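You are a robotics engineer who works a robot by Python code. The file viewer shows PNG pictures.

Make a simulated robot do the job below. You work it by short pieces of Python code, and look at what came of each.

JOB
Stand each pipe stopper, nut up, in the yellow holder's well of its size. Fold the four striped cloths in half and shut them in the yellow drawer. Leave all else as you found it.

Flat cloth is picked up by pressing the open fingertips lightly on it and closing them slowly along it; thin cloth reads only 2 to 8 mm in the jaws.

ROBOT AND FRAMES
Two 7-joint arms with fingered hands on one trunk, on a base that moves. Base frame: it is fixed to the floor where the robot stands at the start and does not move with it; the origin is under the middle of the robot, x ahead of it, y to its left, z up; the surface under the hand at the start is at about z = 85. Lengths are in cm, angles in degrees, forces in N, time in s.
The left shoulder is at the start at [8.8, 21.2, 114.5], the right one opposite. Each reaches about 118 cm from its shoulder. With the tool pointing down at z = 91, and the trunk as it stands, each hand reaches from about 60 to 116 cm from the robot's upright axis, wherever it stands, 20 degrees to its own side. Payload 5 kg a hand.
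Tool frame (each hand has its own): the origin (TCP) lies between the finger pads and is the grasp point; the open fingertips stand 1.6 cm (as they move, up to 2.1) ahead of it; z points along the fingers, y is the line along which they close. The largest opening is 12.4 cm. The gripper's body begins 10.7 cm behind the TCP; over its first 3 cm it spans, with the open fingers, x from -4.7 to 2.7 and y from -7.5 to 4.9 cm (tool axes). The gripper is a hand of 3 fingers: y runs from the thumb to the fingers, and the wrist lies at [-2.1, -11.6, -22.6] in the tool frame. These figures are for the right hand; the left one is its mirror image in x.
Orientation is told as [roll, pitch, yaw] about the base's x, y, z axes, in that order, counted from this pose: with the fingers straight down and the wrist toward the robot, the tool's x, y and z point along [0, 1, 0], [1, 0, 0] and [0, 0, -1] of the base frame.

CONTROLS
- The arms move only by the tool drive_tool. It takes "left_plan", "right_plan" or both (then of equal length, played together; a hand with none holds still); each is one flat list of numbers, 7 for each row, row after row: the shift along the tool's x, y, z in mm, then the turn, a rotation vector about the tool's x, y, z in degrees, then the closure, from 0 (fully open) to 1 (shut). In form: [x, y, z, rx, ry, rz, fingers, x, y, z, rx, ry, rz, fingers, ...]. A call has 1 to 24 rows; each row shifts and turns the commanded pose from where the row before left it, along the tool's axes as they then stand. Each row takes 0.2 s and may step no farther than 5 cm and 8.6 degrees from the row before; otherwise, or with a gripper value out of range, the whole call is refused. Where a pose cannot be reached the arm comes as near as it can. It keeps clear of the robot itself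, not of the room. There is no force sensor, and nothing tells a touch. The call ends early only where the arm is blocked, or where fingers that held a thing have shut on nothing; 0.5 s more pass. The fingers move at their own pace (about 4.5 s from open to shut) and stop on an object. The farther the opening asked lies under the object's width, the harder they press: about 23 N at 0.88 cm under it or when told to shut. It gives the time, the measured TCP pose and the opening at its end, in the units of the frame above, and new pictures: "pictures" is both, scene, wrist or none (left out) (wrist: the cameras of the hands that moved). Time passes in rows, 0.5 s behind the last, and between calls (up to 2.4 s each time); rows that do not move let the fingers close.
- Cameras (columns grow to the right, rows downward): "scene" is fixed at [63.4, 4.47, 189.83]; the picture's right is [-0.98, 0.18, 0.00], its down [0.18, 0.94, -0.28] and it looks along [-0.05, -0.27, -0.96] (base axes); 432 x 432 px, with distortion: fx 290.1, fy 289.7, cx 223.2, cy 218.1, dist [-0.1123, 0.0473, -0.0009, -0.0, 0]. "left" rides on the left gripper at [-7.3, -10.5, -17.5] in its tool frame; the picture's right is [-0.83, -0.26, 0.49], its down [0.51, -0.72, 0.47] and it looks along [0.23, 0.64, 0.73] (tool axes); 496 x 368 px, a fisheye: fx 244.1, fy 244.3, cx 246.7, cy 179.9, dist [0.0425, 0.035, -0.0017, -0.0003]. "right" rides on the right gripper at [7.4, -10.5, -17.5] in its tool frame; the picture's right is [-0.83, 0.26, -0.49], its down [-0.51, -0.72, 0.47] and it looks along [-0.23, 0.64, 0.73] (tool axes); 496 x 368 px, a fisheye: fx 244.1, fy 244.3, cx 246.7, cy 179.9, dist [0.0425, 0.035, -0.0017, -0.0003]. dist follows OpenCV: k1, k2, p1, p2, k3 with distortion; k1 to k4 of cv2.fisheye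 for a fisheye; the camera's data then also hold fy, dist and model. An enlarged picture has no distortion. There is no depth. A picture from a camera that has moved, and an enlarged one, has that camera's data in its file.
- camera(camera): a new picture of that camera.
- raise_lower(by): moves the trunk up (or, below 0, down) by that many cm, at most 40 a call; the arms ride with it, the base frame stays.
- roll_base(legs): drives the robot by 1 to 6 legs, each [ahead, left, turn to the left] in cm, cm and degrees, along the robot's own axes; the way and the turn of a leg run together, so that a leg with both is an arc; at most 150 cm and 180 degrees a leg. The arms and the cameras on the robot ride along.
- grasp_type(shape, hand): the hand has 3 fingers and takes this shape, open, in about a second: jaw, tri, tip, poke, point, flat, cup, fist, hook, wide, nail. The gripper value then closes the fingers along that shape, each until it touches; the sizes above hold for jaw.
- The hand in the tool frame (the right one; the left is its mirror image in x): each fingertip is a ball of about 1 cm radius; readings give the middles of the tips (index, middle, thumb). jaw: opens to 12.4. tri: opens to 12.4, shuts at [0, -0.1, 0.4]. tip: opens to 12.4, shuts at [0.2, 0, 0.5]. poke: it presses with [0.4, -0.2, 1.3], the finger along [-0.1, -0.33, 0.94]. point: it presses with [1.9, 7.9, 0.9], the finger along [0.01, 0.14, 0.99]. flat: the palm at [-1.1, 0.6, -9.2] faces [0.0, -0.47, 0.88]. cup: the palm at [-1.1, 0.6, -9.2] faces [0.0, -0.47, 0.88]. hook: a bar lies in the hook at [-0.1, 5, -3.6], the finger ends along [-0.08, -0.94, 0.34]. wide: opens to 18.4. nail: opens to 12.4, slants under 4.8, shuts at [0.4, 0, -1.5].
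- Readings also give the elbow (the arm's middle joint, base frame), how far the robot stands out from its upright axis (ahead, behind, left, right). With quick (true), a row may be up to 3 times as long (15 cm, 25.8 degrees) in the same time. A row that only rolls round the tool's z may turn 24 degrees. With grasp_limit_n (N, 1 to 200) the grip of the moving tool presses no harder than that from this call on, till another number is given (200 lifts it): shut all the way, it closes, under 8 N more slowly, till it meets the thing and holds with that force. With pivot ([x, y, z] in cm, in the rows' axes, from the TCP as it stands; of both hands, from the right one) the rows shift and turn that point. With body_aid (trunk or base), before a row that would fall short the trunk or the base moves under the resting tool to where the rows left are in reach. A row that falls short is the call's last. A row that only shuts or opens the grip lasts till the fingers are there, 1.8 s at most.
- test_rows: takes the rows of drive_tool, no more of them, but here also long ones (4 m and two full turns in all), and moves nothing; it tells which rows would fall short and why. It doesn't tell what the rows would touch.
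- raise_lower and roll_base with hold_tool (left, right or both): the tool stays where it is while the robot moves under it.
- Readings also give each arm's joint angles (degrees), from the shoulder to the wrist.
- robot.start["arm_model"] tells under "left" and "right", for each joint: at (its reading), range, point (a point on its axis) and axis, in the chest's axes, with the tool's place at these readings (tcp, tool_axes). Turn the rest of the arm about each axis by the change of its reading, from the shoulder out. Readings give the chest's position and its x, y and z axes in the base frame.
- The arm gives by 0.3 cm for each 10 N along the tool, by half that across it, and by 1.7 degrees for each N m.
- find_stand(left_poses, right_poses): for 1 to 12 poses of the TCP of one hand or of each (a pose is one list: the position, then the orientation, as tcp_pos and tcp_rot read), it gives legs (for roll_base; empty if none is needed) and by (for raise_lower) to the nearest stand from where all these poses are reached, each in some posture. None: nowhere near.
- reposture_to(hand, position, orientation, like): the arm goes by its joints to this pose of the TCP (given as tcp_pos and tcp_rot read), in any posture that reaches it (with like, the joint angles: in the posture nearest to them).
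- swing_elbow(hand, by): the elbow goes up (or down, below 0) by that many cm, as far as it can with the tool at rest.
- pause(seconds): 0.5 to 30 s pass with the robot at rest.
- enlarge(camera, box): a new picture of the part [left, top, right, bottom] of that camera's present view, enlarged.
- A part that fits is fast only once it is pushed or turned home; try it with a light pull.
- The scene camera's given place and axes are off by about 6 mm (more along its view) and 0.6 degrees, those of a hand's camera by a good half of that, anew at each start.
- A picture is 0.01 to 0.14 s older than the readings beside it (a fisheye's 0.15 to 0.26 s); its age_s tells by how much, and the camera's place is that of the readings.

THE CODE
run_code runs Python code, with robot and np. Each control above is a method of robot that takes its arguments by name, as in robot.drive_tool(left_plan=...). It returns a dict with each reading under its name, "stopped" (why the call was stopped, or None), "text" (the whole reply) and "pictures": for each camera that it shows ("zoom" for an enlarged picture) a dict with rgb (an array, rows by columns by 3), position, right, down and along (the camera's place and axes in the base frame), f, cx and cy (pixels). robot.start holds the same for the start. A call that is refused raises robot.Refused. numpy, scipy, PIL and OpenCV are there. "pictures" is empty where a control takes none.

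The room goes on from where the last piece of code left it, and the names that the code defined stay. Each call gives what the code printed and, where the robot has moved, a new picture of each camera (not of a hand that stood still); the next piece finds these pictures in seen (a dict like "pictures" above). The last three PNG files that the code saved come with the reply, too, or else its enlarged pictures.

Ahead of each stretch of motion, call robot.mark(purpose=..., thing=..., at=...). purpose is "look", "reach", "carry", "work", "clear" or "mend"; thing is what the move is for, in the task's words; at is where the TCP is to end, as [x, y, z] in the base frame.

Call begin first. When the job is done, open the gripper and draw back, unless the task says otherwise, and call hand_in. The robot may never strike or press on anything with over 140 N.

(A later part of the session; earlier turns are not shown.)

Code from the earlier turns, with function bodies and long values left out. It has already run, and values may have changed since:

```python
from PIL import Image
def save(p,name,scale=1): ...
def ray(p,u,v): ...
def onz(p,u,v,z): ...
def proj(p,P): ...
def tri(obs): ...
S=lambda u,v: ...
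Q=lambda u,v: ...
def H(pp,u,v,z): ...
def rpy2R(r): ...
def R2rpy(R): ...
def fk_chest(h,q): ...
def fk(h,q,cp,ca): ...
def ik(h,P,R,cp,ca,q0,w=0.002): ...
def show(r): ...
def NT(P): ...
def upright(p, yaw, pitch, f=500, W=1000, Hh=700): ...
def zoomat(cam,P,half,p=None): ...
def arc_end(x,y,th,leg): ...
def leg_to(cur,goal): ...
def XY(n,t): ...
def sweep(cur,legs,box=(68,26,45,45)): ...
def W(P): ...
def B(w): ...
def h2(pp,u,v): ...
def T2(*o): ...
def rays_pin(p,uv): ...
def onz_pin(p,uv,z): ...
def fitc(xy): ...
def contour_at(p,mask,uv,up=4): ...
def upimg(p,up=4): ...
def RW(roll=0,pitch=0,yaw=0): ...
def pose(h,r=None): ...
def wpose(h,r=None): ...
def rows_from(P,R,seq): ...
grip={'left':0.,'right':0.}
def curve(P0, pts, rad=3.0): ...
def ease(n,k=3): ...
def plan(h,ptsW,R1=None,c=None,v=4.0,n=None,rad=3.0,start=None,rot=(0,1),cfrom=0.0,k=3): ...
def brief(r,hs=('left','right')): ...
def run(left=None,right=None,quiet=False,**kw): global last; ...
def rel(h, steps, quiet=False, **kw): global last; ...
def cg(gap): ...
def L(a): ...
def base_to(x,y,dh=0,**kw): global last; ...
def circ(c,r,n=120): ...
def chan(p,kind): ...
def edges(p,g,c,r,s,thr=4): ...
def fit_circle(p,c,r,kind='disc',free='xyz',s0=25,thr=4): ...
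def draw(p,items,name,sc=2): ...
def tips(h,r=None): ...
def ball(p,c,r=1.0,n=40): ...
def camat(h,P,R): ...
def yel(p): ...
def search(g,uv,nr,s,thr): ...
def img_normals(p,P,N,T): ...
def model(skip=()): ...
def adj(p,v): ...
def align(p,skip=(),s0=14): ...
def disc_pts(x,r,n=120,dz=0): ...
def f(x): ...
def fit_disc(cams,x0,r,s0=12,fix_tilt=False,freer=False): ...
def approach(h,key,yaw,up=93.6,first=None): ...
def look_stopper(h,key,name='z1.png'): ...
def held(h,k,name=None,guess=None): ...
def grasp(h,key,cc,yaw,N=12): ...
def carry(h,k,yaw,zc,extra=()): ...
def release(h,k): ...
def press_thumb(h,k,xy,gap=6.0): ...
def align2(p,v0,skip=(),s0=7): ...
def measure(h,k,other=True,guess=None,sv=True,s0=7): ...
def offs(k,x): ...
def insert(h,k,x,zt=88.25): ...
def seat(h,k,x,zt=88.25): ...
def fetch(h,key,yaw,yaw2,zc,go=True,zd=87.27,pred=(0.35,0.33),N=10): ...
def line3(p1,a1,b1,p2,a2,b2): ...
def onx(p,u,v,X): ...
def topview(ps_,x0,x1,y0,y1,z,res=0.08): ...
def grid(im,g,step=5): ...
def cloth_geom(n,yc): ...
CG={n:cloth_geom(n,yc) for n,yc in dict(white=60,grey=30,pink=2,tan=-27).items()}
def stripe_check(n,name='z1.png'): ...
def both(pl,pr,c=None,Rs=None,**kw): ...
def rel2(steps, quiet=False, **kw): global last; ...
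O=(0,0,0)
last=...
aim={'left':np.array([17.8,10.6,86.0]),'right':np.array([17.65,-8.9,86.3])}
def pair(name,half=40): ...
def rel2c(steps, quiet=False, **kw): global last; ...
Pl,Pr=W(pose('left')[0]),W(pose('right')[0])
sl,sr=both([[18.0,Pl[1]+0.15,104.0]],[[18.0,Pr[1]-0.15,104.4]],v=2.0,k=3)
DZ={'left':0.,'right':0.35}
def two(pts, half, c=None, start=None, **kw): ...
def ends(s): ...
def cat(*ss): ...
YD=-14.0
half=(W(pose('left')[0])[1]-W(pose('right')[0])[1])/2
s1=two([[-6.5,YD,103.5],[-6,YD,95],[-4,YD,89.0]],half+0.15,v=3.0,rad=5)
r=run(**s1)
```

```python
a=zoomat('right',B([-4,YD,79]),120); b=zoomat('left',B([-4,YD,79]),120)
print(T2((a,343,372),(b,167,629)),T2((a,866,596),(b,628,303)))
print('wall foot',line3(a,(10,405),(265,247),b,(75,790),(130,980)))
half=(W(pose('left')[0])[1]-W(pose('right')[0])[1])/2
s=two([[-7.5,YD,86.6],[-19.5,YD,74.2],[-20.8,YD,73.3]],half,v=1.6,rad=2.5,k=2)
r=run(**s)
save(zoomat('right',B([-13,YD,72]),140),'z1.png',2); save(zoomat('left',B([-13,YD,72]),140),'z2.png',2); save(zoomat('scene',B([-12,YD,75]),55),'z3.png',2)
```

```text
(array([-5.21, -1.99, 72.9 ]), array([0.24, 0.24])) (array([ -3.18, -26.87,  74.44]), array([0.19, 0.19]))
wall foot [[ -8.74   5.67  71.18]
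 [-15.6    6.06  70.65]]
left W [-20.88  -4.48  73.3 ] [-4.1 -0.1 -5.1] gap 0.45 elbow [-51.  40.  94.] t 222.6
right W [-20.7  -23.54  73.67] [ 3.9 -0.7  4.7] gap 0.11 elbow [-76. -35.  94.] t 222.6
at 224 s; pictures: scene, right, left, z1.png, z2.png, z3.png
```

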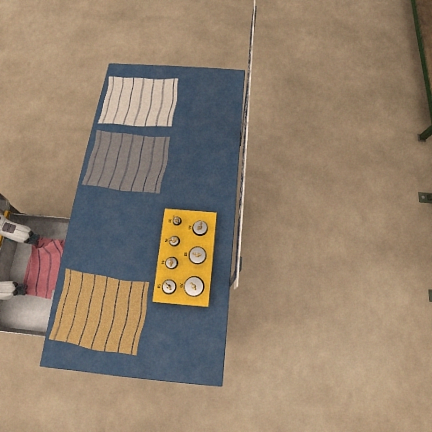

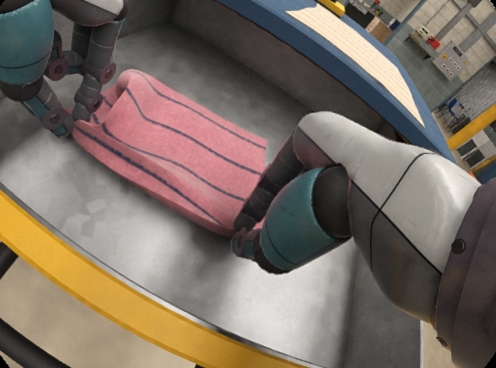

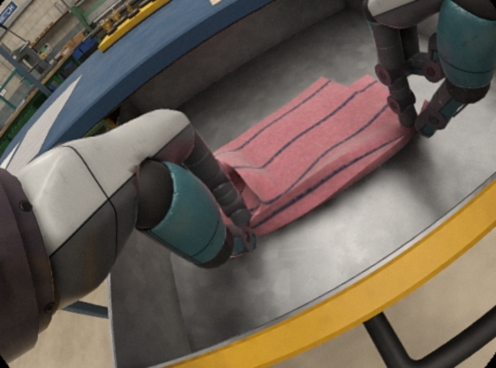

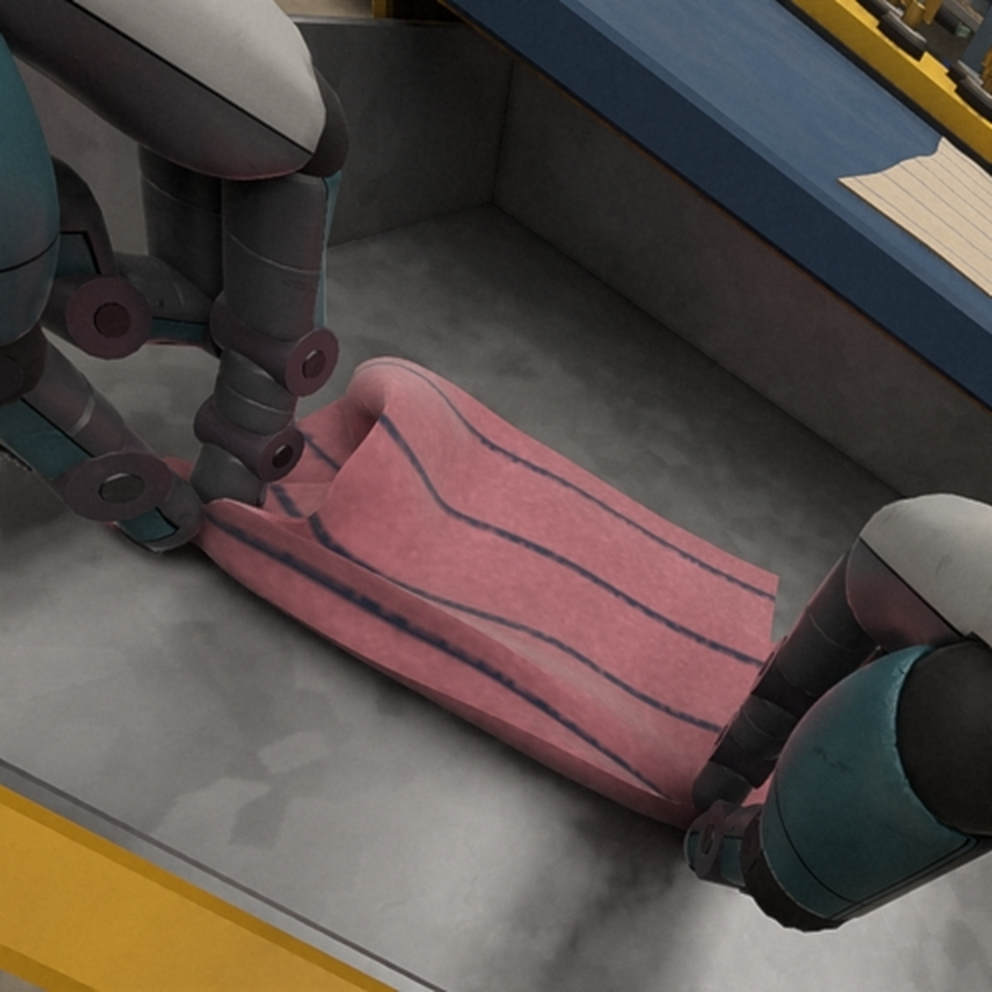

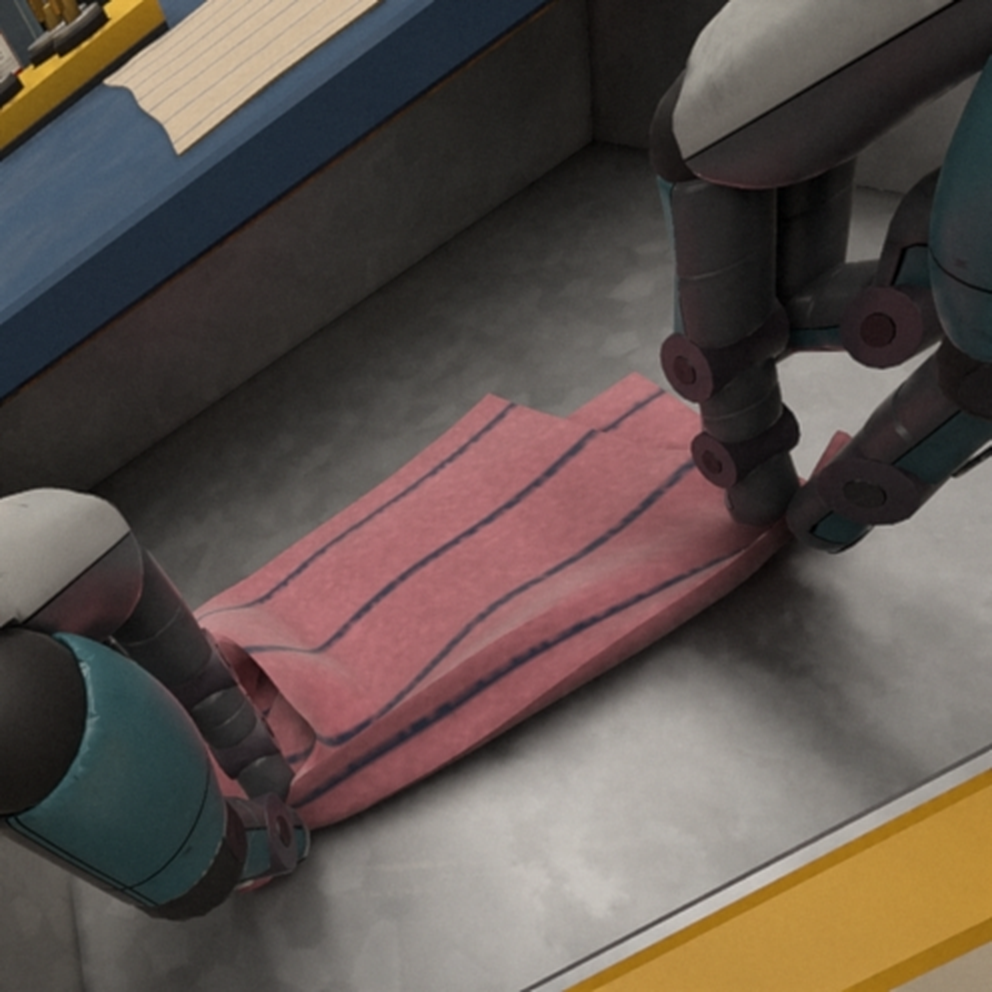

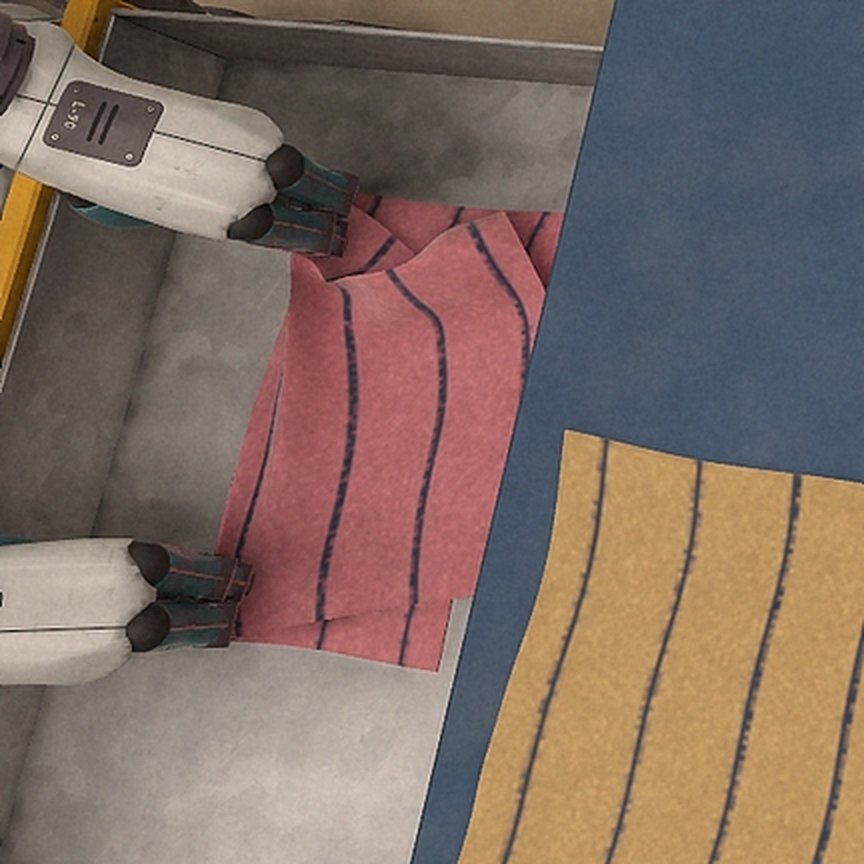

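```python
robot.mark(purpose='clear',thing='pink striped cloth',at=L(B([-21,-23.5,82])))
d=(-0.3,0,0)
r=rel2([(d,d,cg(2.0)),(O,O,cg(2.0)),((0,0,1.0),(0,0,1.0),cg(2.0)),((0.3,0.3,2.5),(0.3,-0.3,2.5),cg(2.0)),((0.5,0.7,3),(0.5,-0.7,3),cg(2.0)),((0.2,0.5,1.5),(0.2,-0.5,1.5),cg(2.0))])
def drawer_views(z=71.4,pre='z'):
    a=zoomat('right',B([-12,-11,z]),125); b=zoomat('left',B([-12,-17,z]),125); c=zoomat('scene',B([-14,YD,z]),50)
    ims=[grid(*topview(p,-27,2,-32,4,z,0.06)) for p in (b,a)]
    Image.fromarray(np.hstack(ims)).save(pre+'1.png'); save(a,pre+'2.png',2); save(c,pre+'3.png',2); return a,b,c
a,b,c=drawer_views()
```

```text
left W [-20.2   -2.99  81.27] [-3.8 -0.1 -5.1] gap 1.96 elbow [-49.  42.  96.] t 225.5
right W [-20.09 -25.    81.59] [ 3.9 -0.6  4.7] gap 2.02 elbow [-74. -38.  96.] t 225.5
at 225 s; pictures: scene, right, left, z1.png, z2.png, z3.png
```

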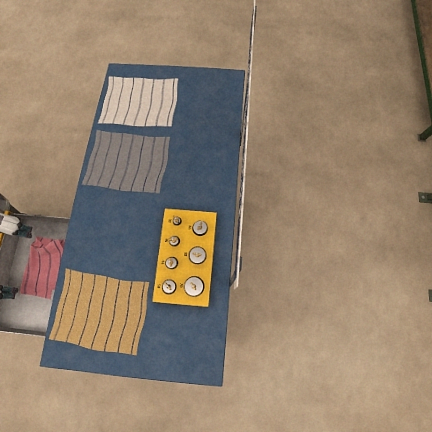

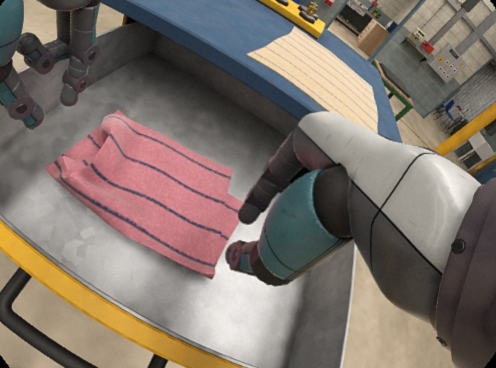

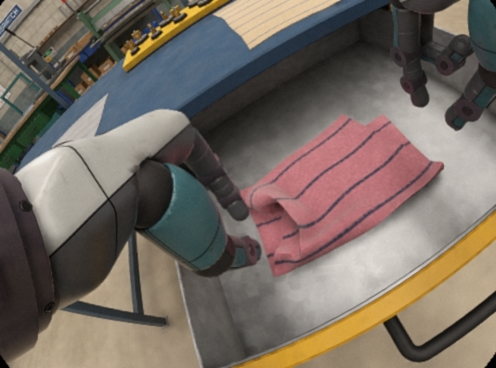

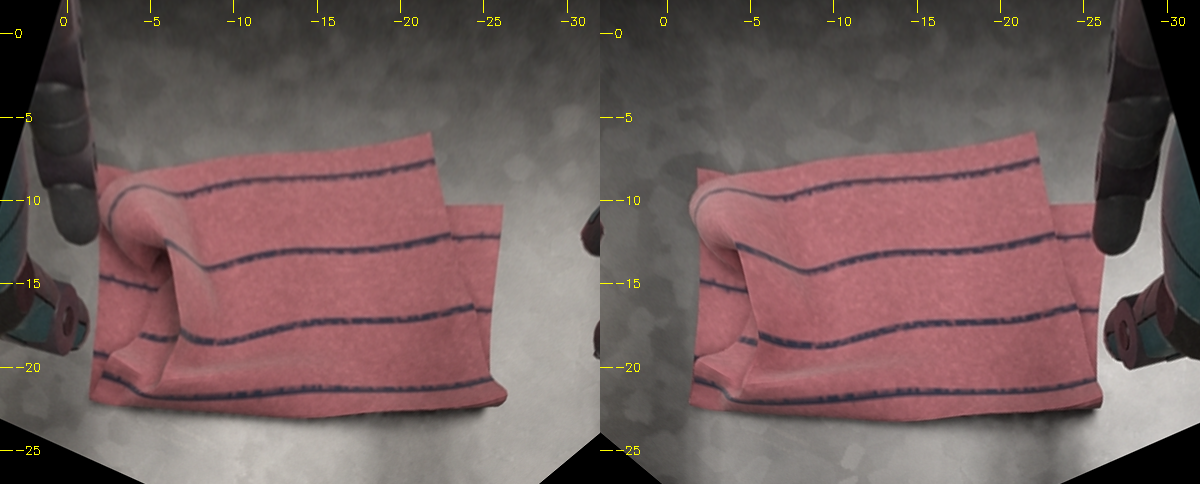

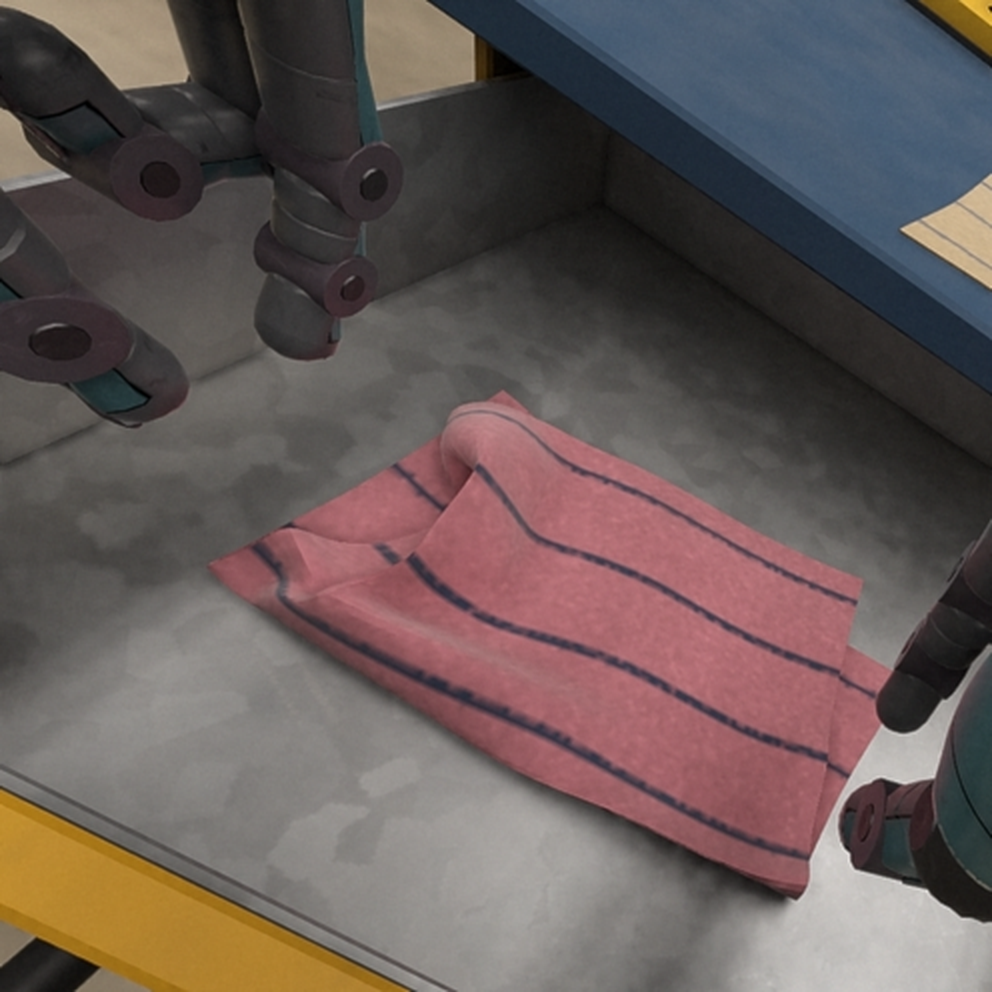

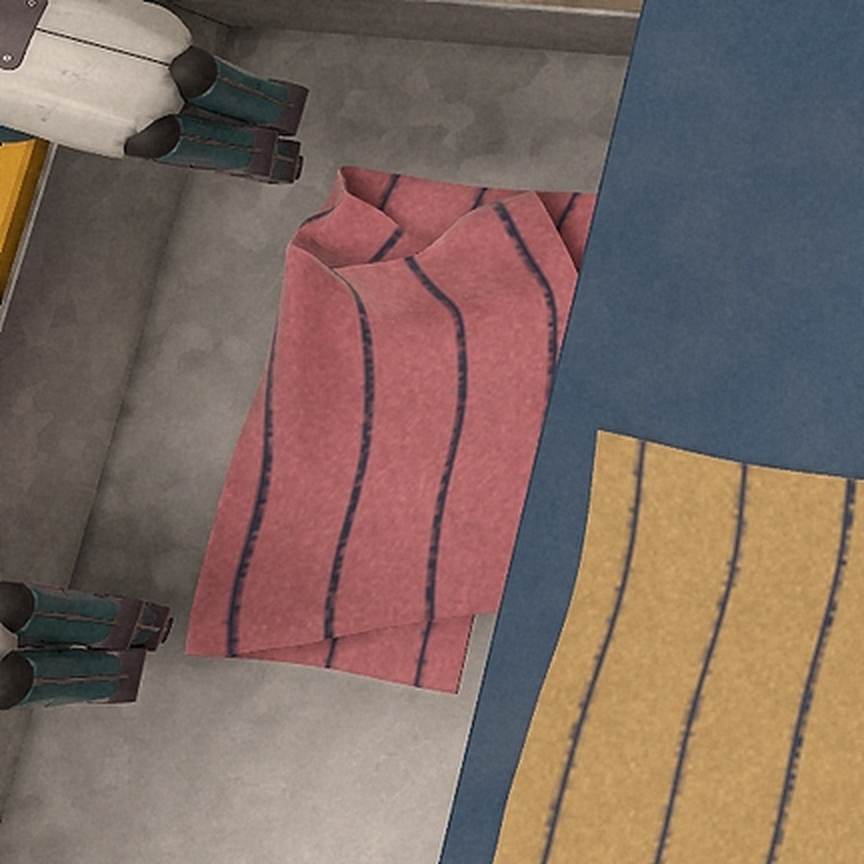

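```python
ra=zoomat('right',B([-12,-5,72.5]),45); rb=zoomat('left',B([-12,-5,72.5]),55); rc=zoomat('scene',B([-14,-6,73]),36)
save(ra,'z1.png',2);save(rb,'z2.png',2);save(rc,'z3.png',2)
print(W(ra['position']),W(rb['position']))
```

```text
[-31.2  -19.79  99.4 ] [-31.18  -8.25  99.17]
at 225 s; pictures: z1.png, z2.png, z3.png
```

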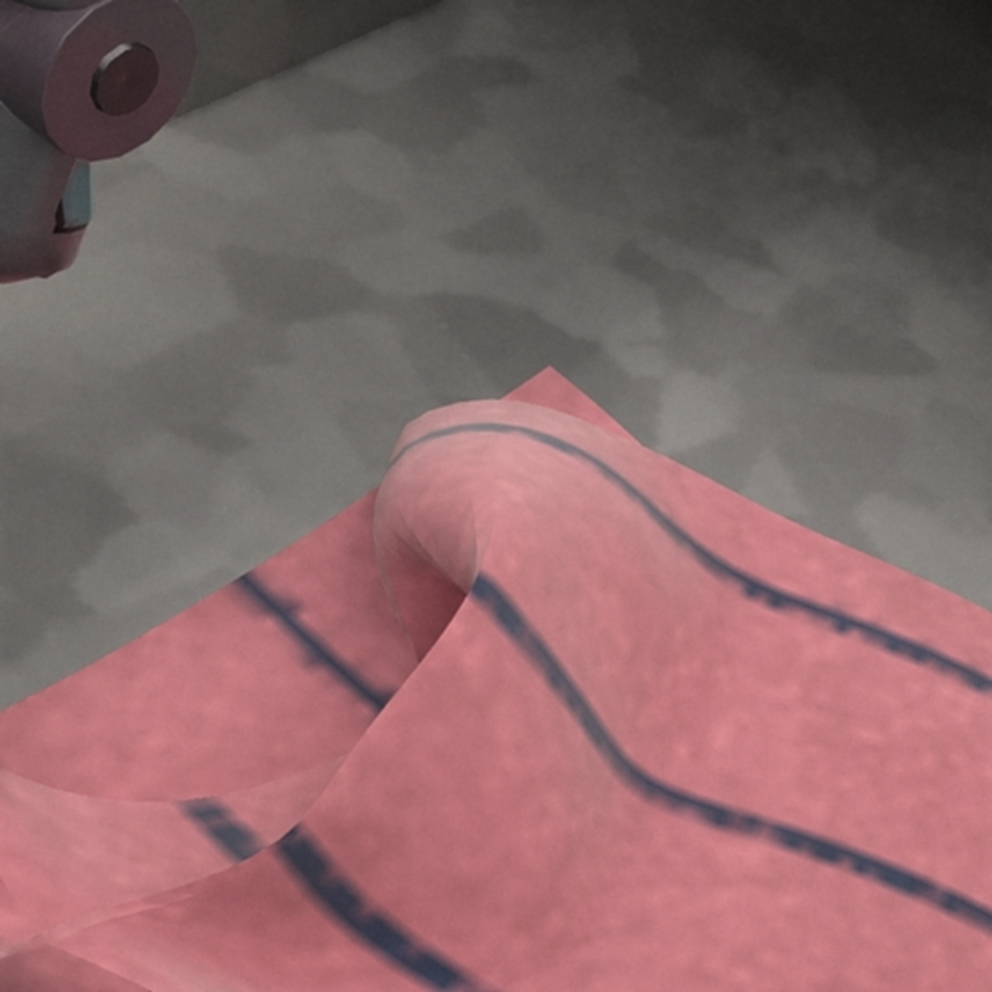

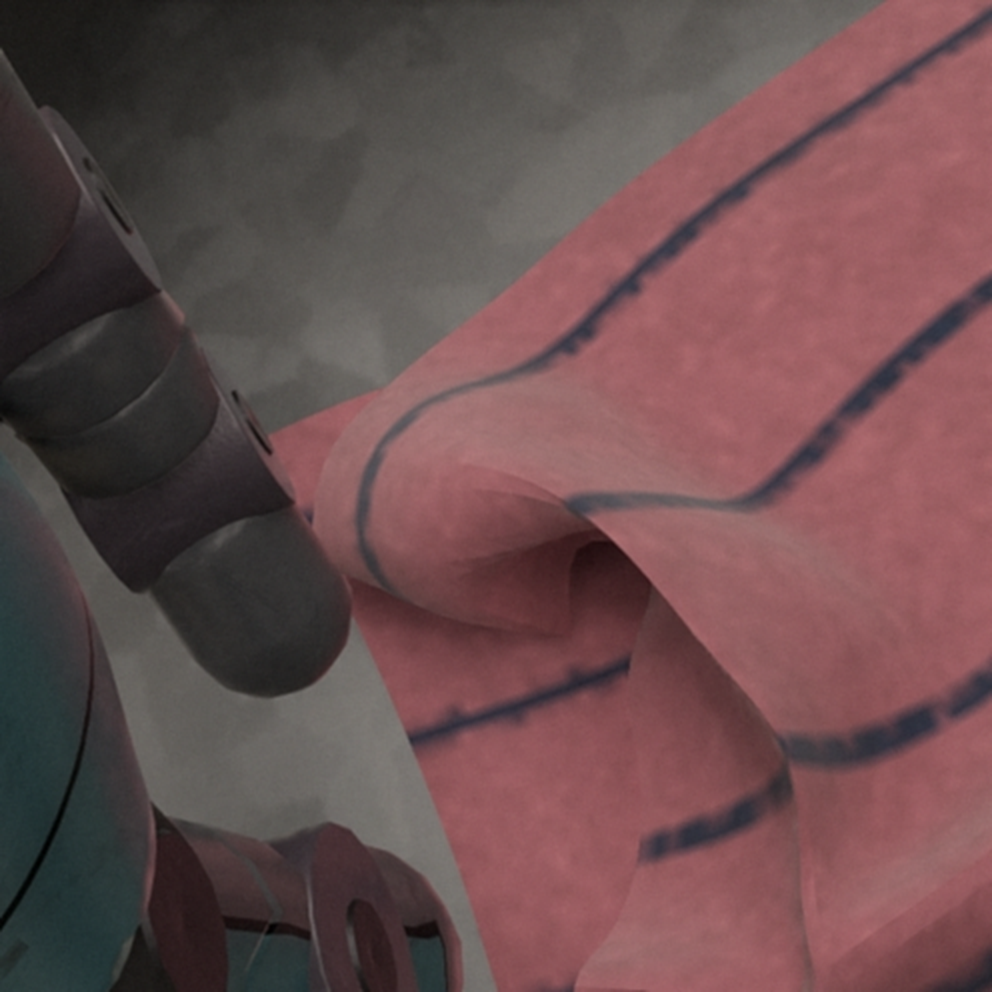

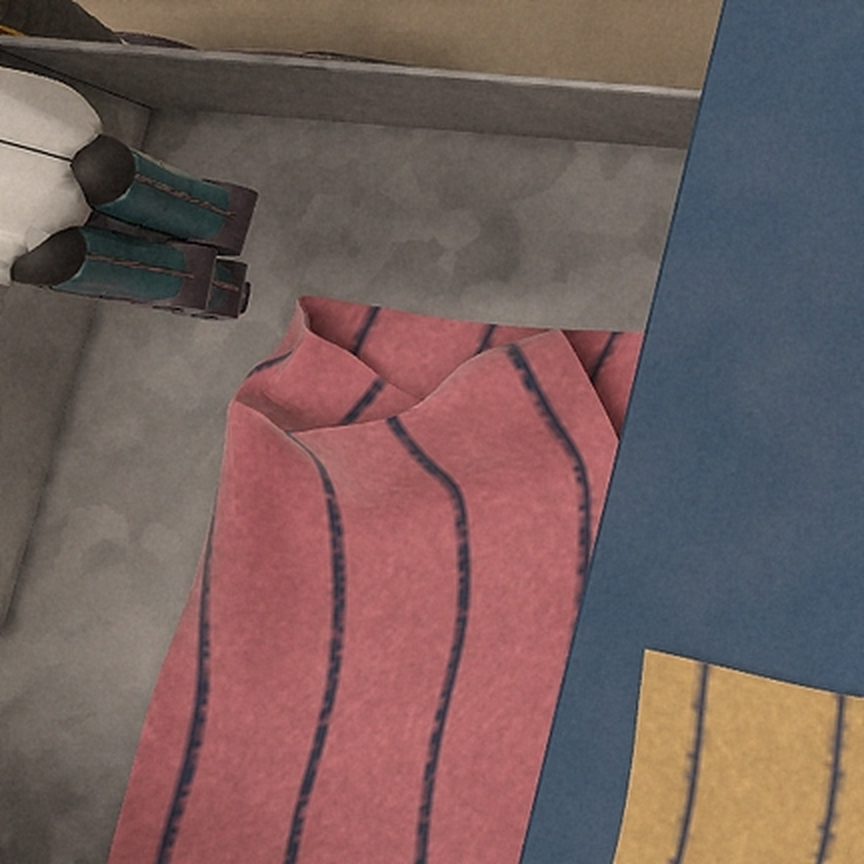

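```python
import inspect
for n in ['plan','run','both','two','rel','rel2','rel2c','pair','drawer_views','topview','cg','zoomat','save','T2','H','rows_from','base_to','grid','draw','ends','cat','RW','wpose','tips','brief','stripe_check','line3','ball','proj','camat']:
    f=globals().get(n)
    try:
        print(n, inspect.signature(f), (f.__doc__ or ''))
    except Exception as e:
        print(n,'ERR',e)
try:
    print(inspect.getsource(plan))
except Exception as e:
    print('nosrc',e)
print(wpose('left'),wpose('right'))
print(grip)
print(CG)
drawer_views(71.3)
```

```text
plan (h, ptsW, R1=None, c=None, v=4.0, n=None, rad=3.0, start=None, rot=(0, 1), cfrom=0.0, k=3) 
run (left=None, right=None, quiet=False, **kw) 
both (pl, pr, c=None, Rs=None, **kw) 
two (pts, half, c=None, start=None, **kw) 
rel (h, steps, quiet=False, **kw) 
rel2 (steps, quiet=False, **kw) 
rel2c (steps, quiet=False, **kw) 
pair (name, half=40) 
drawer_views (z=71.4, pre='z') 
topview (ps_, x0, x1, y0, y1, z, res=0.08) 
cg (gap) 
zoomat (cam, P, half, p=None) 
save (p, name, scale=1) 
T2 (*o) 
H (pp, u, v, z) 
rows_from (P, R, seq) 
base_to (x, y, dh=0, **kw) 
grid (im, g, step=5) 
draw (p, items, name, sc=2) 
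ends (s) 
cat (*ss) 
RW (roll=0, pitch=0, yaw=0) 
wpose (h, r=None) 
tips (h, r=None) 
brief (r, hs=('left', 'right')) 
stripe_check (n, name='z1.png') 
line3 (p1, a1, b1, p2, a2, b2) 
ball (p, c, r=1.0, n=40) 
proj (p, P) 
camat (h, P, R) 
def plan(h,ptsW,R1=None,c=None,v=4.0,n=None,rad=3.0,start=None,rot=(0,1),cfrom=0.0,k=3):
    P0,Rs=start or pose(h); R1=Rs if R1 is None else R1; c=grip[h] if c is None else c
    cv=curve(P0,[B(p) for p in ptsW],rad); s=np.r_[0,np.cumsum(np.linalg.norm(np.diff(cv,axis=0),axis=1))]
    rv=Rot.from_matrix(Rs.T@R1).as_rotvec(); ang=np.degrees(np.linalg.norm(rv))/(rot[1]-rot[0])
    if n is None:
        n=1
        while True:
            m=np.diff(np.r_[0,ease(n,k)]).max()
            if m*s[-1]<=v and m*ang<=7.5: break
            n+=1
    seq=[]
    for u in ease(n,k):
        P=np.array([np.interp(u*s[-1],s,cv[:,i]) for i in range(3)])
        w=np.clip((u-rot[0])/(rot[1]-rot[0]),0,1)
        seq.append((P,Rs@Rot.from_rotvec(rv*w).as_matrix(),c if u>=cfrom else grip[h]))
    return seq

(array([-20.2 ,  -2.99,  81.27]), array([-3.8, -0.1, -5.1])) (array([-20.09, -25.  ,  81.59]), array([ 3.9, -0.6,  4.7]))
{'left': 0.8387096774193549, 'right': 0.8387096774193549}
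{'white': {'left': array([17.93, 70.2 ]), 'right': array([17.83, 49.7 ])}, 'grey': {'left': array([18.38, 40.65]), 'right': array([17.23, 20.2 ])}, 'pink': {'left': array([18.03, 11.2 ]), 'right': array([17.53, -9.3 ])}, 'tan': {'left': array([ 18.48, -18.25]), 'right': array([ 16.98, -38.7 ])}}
at 225 s; pictures: z1.png, z2.png, z3.png
```

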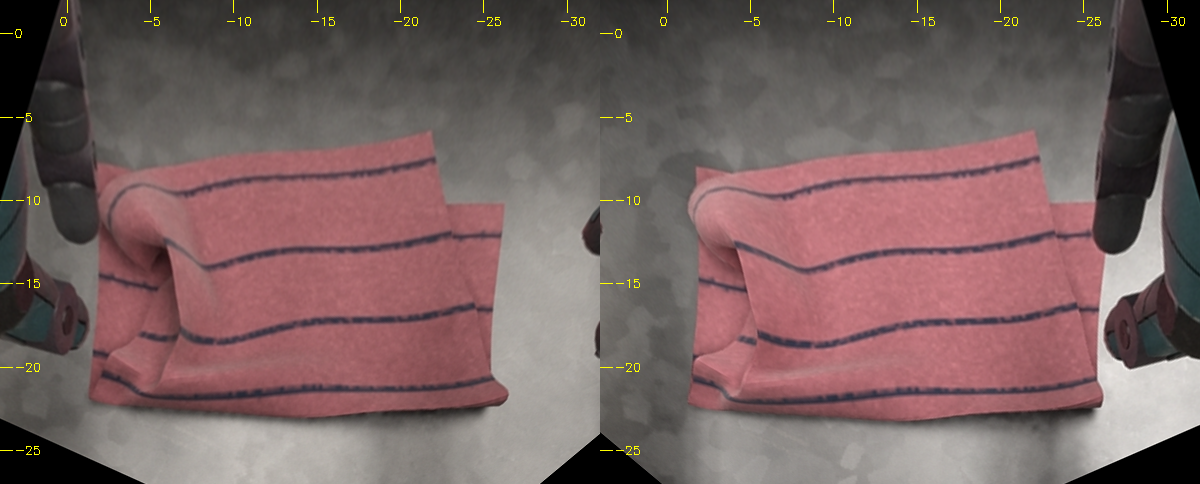

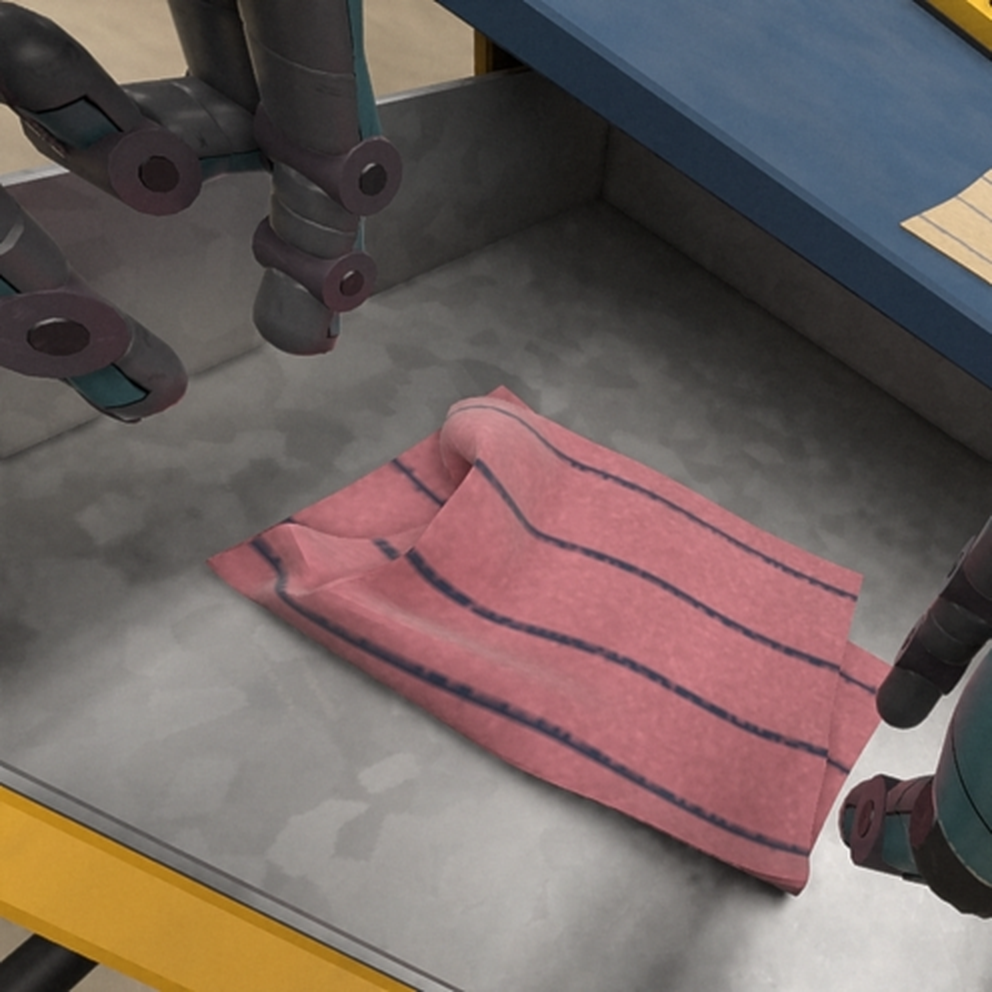

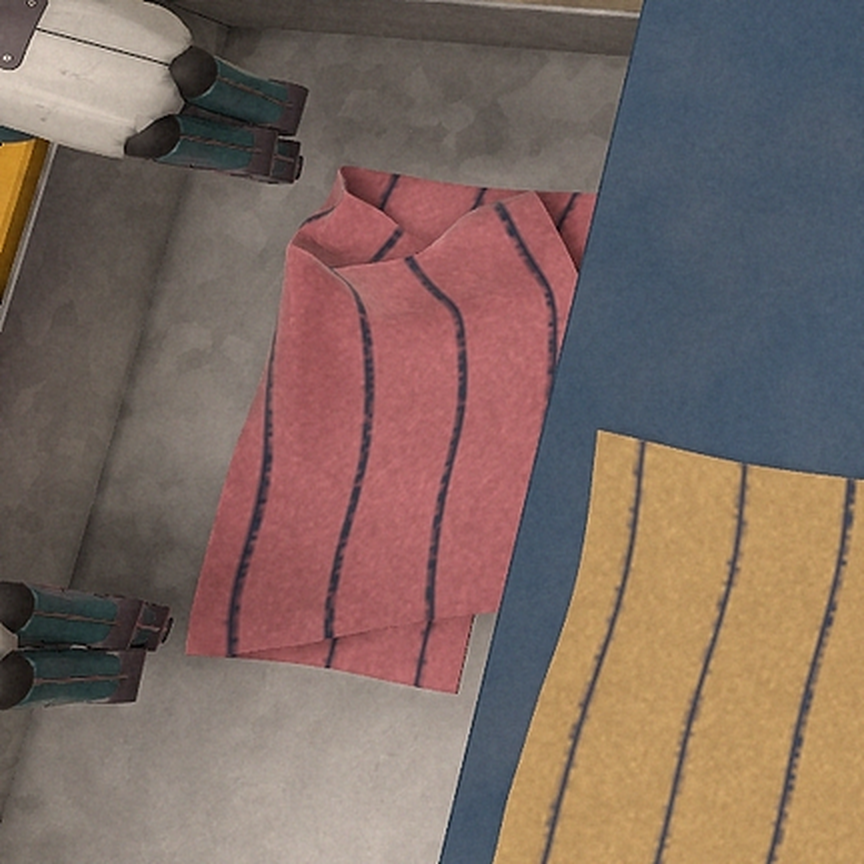

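```python
ra=zoomat('right',B([-12,-5,72.5]),42); rb=zoomat('left',B([-12,-5,72.5]),70); rc=zoomat('scene',B([-14,-5,72.5]),22)
save(ra,'a.png',2); save(rb,'b.png',2); save(rc,'c.png',2)
print(last['left_fingertips'],last['right_fingertips'])
print(ra['rgb'].shape,rb['rgb'].shape,rc['rgb'].shape)
print(W(ra['position']),W(rb['position']),W(rc['position']))
```

```text
[[-0.26, 2.03, 0.53], [1.21, -0.5, -5.76], [-0.04, -2.1, 0.39]] [[0.27, 1.89, 0.55], [-1.36, -0.38, -5.63], [0.03, -2.11, 0.22]]
(496, 496, 3) (496, 496, 3) (432, 432, 3)
[-31.2  -19.79  99.4 ] [-31.18  -8.25  99.17] [ 61.28 -20.62 189.83]
at 225 s; pictures: a.png, b.png, c.png
```

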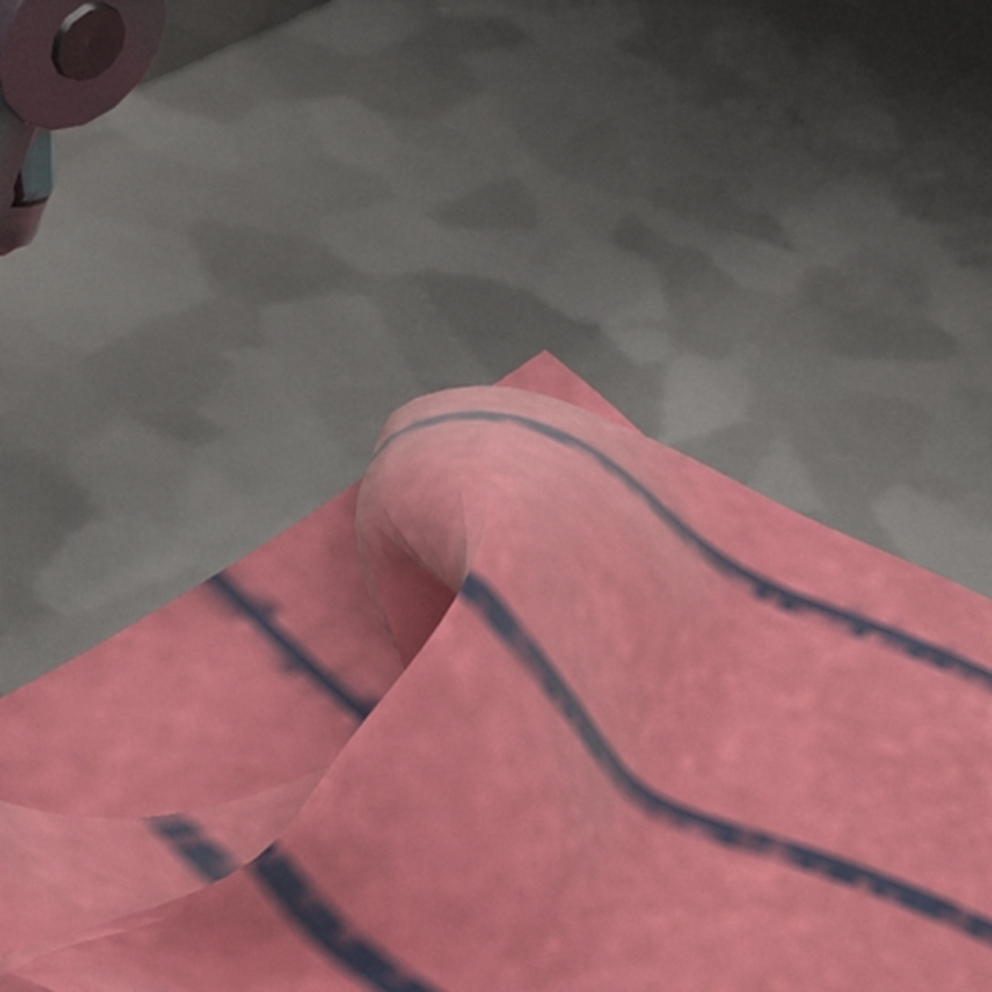

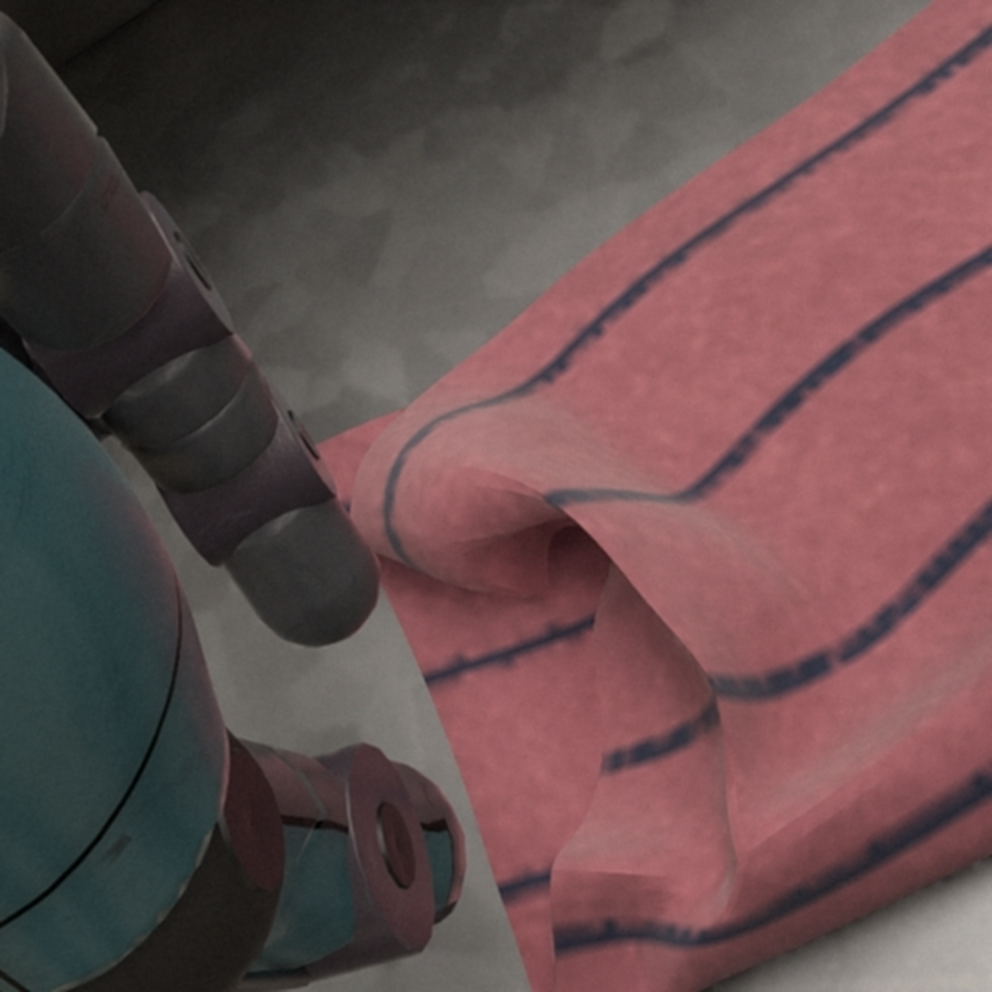

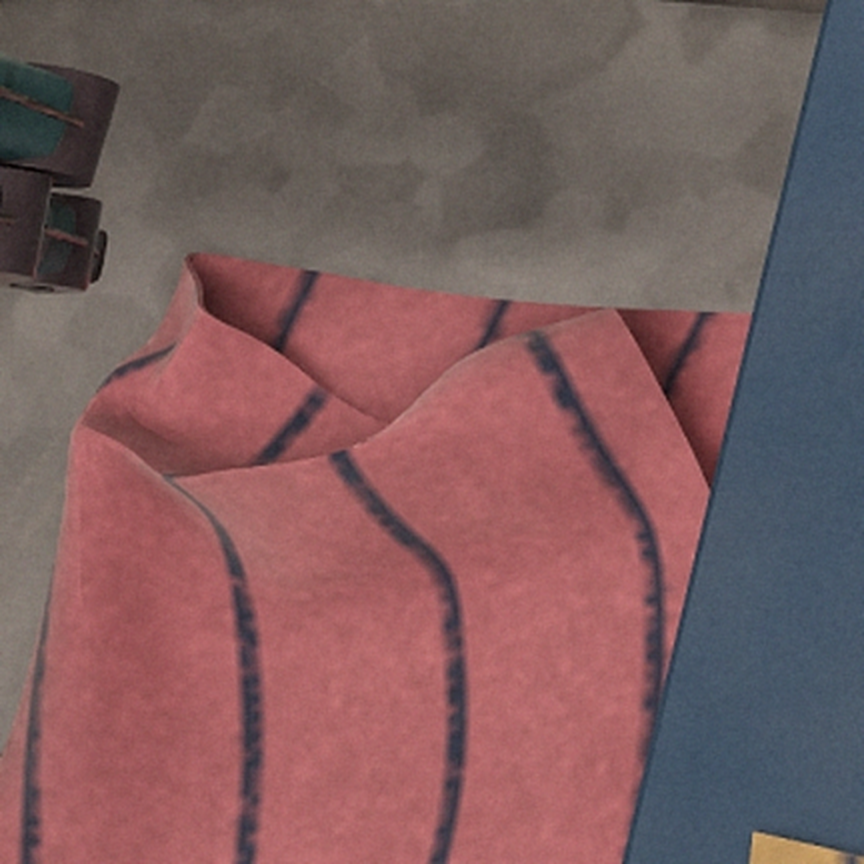

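```python
RL=RW(0,0,-62); RR=RW(0,-0.6,52)
sl=plan('left',[(-10.7,-4.4,78.0)],RL,cg(4.4)); sr=plan('right',[(-8.9,-19.7,76.5)],RR,cg(3.0))
n=max(len(sl),len(sr)); sl=plan('left',[(-10.7,-4.4,78.0)],RL,cg(4.4),n=n); sr=plan('right',[(-8.9,-19.7,76.5)],RR,cg(3.0),n=n)
t=robot.test_rows(left_plan=[float(x) for x in rows_from(*pose('left'),sl).ravel()],right_plan=[float(x) for x in rows_from(*pose('right'),sr).ravel()])
print(n,t['text'][:900])
```

```text
10 every row is in reach
left fingertips at the last pose, as now bent (base frame): [[128.5, -27.7, 77.4], [127.7, -30.5, 83.6], [129.3, -31.7, 77.5]]
right fingertips at the last pose, as now bent (base frame): [[129.4, -15.8, 76.1], [130.5, -13.1, 82.3], [132.6, -13.2, 76.3]]
at 225 s; pictures: scene
```

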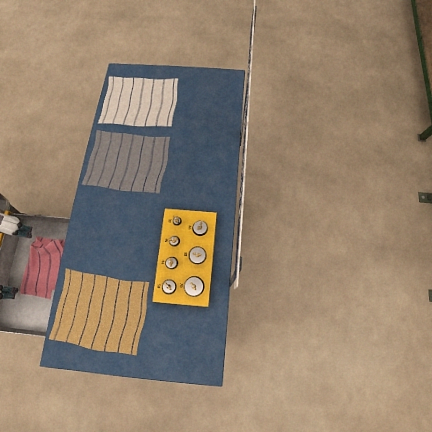

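```python
robot.mark(purpose='mend',thing='pink striped cloth',at=L(B([-10.7,-4.4,73.3])))
r=run(left=sl,right=sr)
print(W(tips('left')),W(tips('right')))
a=zoomat('left',B([-11,-4.5,73.5]),70); b=zoomat('right',B([-9,-20,72]),70); c=zoomat('right',B([-11,-4.5,74]),60); d=zoomat('left',B([-9,-20,73]),60)
def tipmarks(p,h,z):
    T=tips(h); out=[]
    for i in (0,2):
        c_=T[i].copy(); c_[2]=z; t_=np.linspace(0,2*np.pi,40); out.append((proj(p,c_+np.c_[np.cos(t_),np.sin(t_),0*t_]),(0,255,0)))
    return out
draw(a,tipmarks(a,'left',73.0),'a.png'); draw(b,tipmarks(b,'right',71.2),'b.png')
Image.fromarray(np.hstack([c['rgb'],d['rgb']])).save('c.png')
```

```text
left W [-10.63  -4.39  78.01] [ -0.1   0.  -61.9] gap 4.09 elbow [-38.  44. 106.] t 227.9
right W [ -8.87 -19.68  76.59] [-0.3 -0.9 52.3] gap 2.88 elbow [-58. -39. 100.] t 227.9
[[ -9.22  -7.29  77.52]
 [ -9.74  -3.43  83.58]
 [-12.18  -1.64  77.66]] [[ -7.38 -17.69  76.18]
 [ -8.1  -20.86  82.22]
 [-10.5  -21.75  76.24]]
at 228 s; pictures: scene, right, left, a.png, b.png, c.png
```

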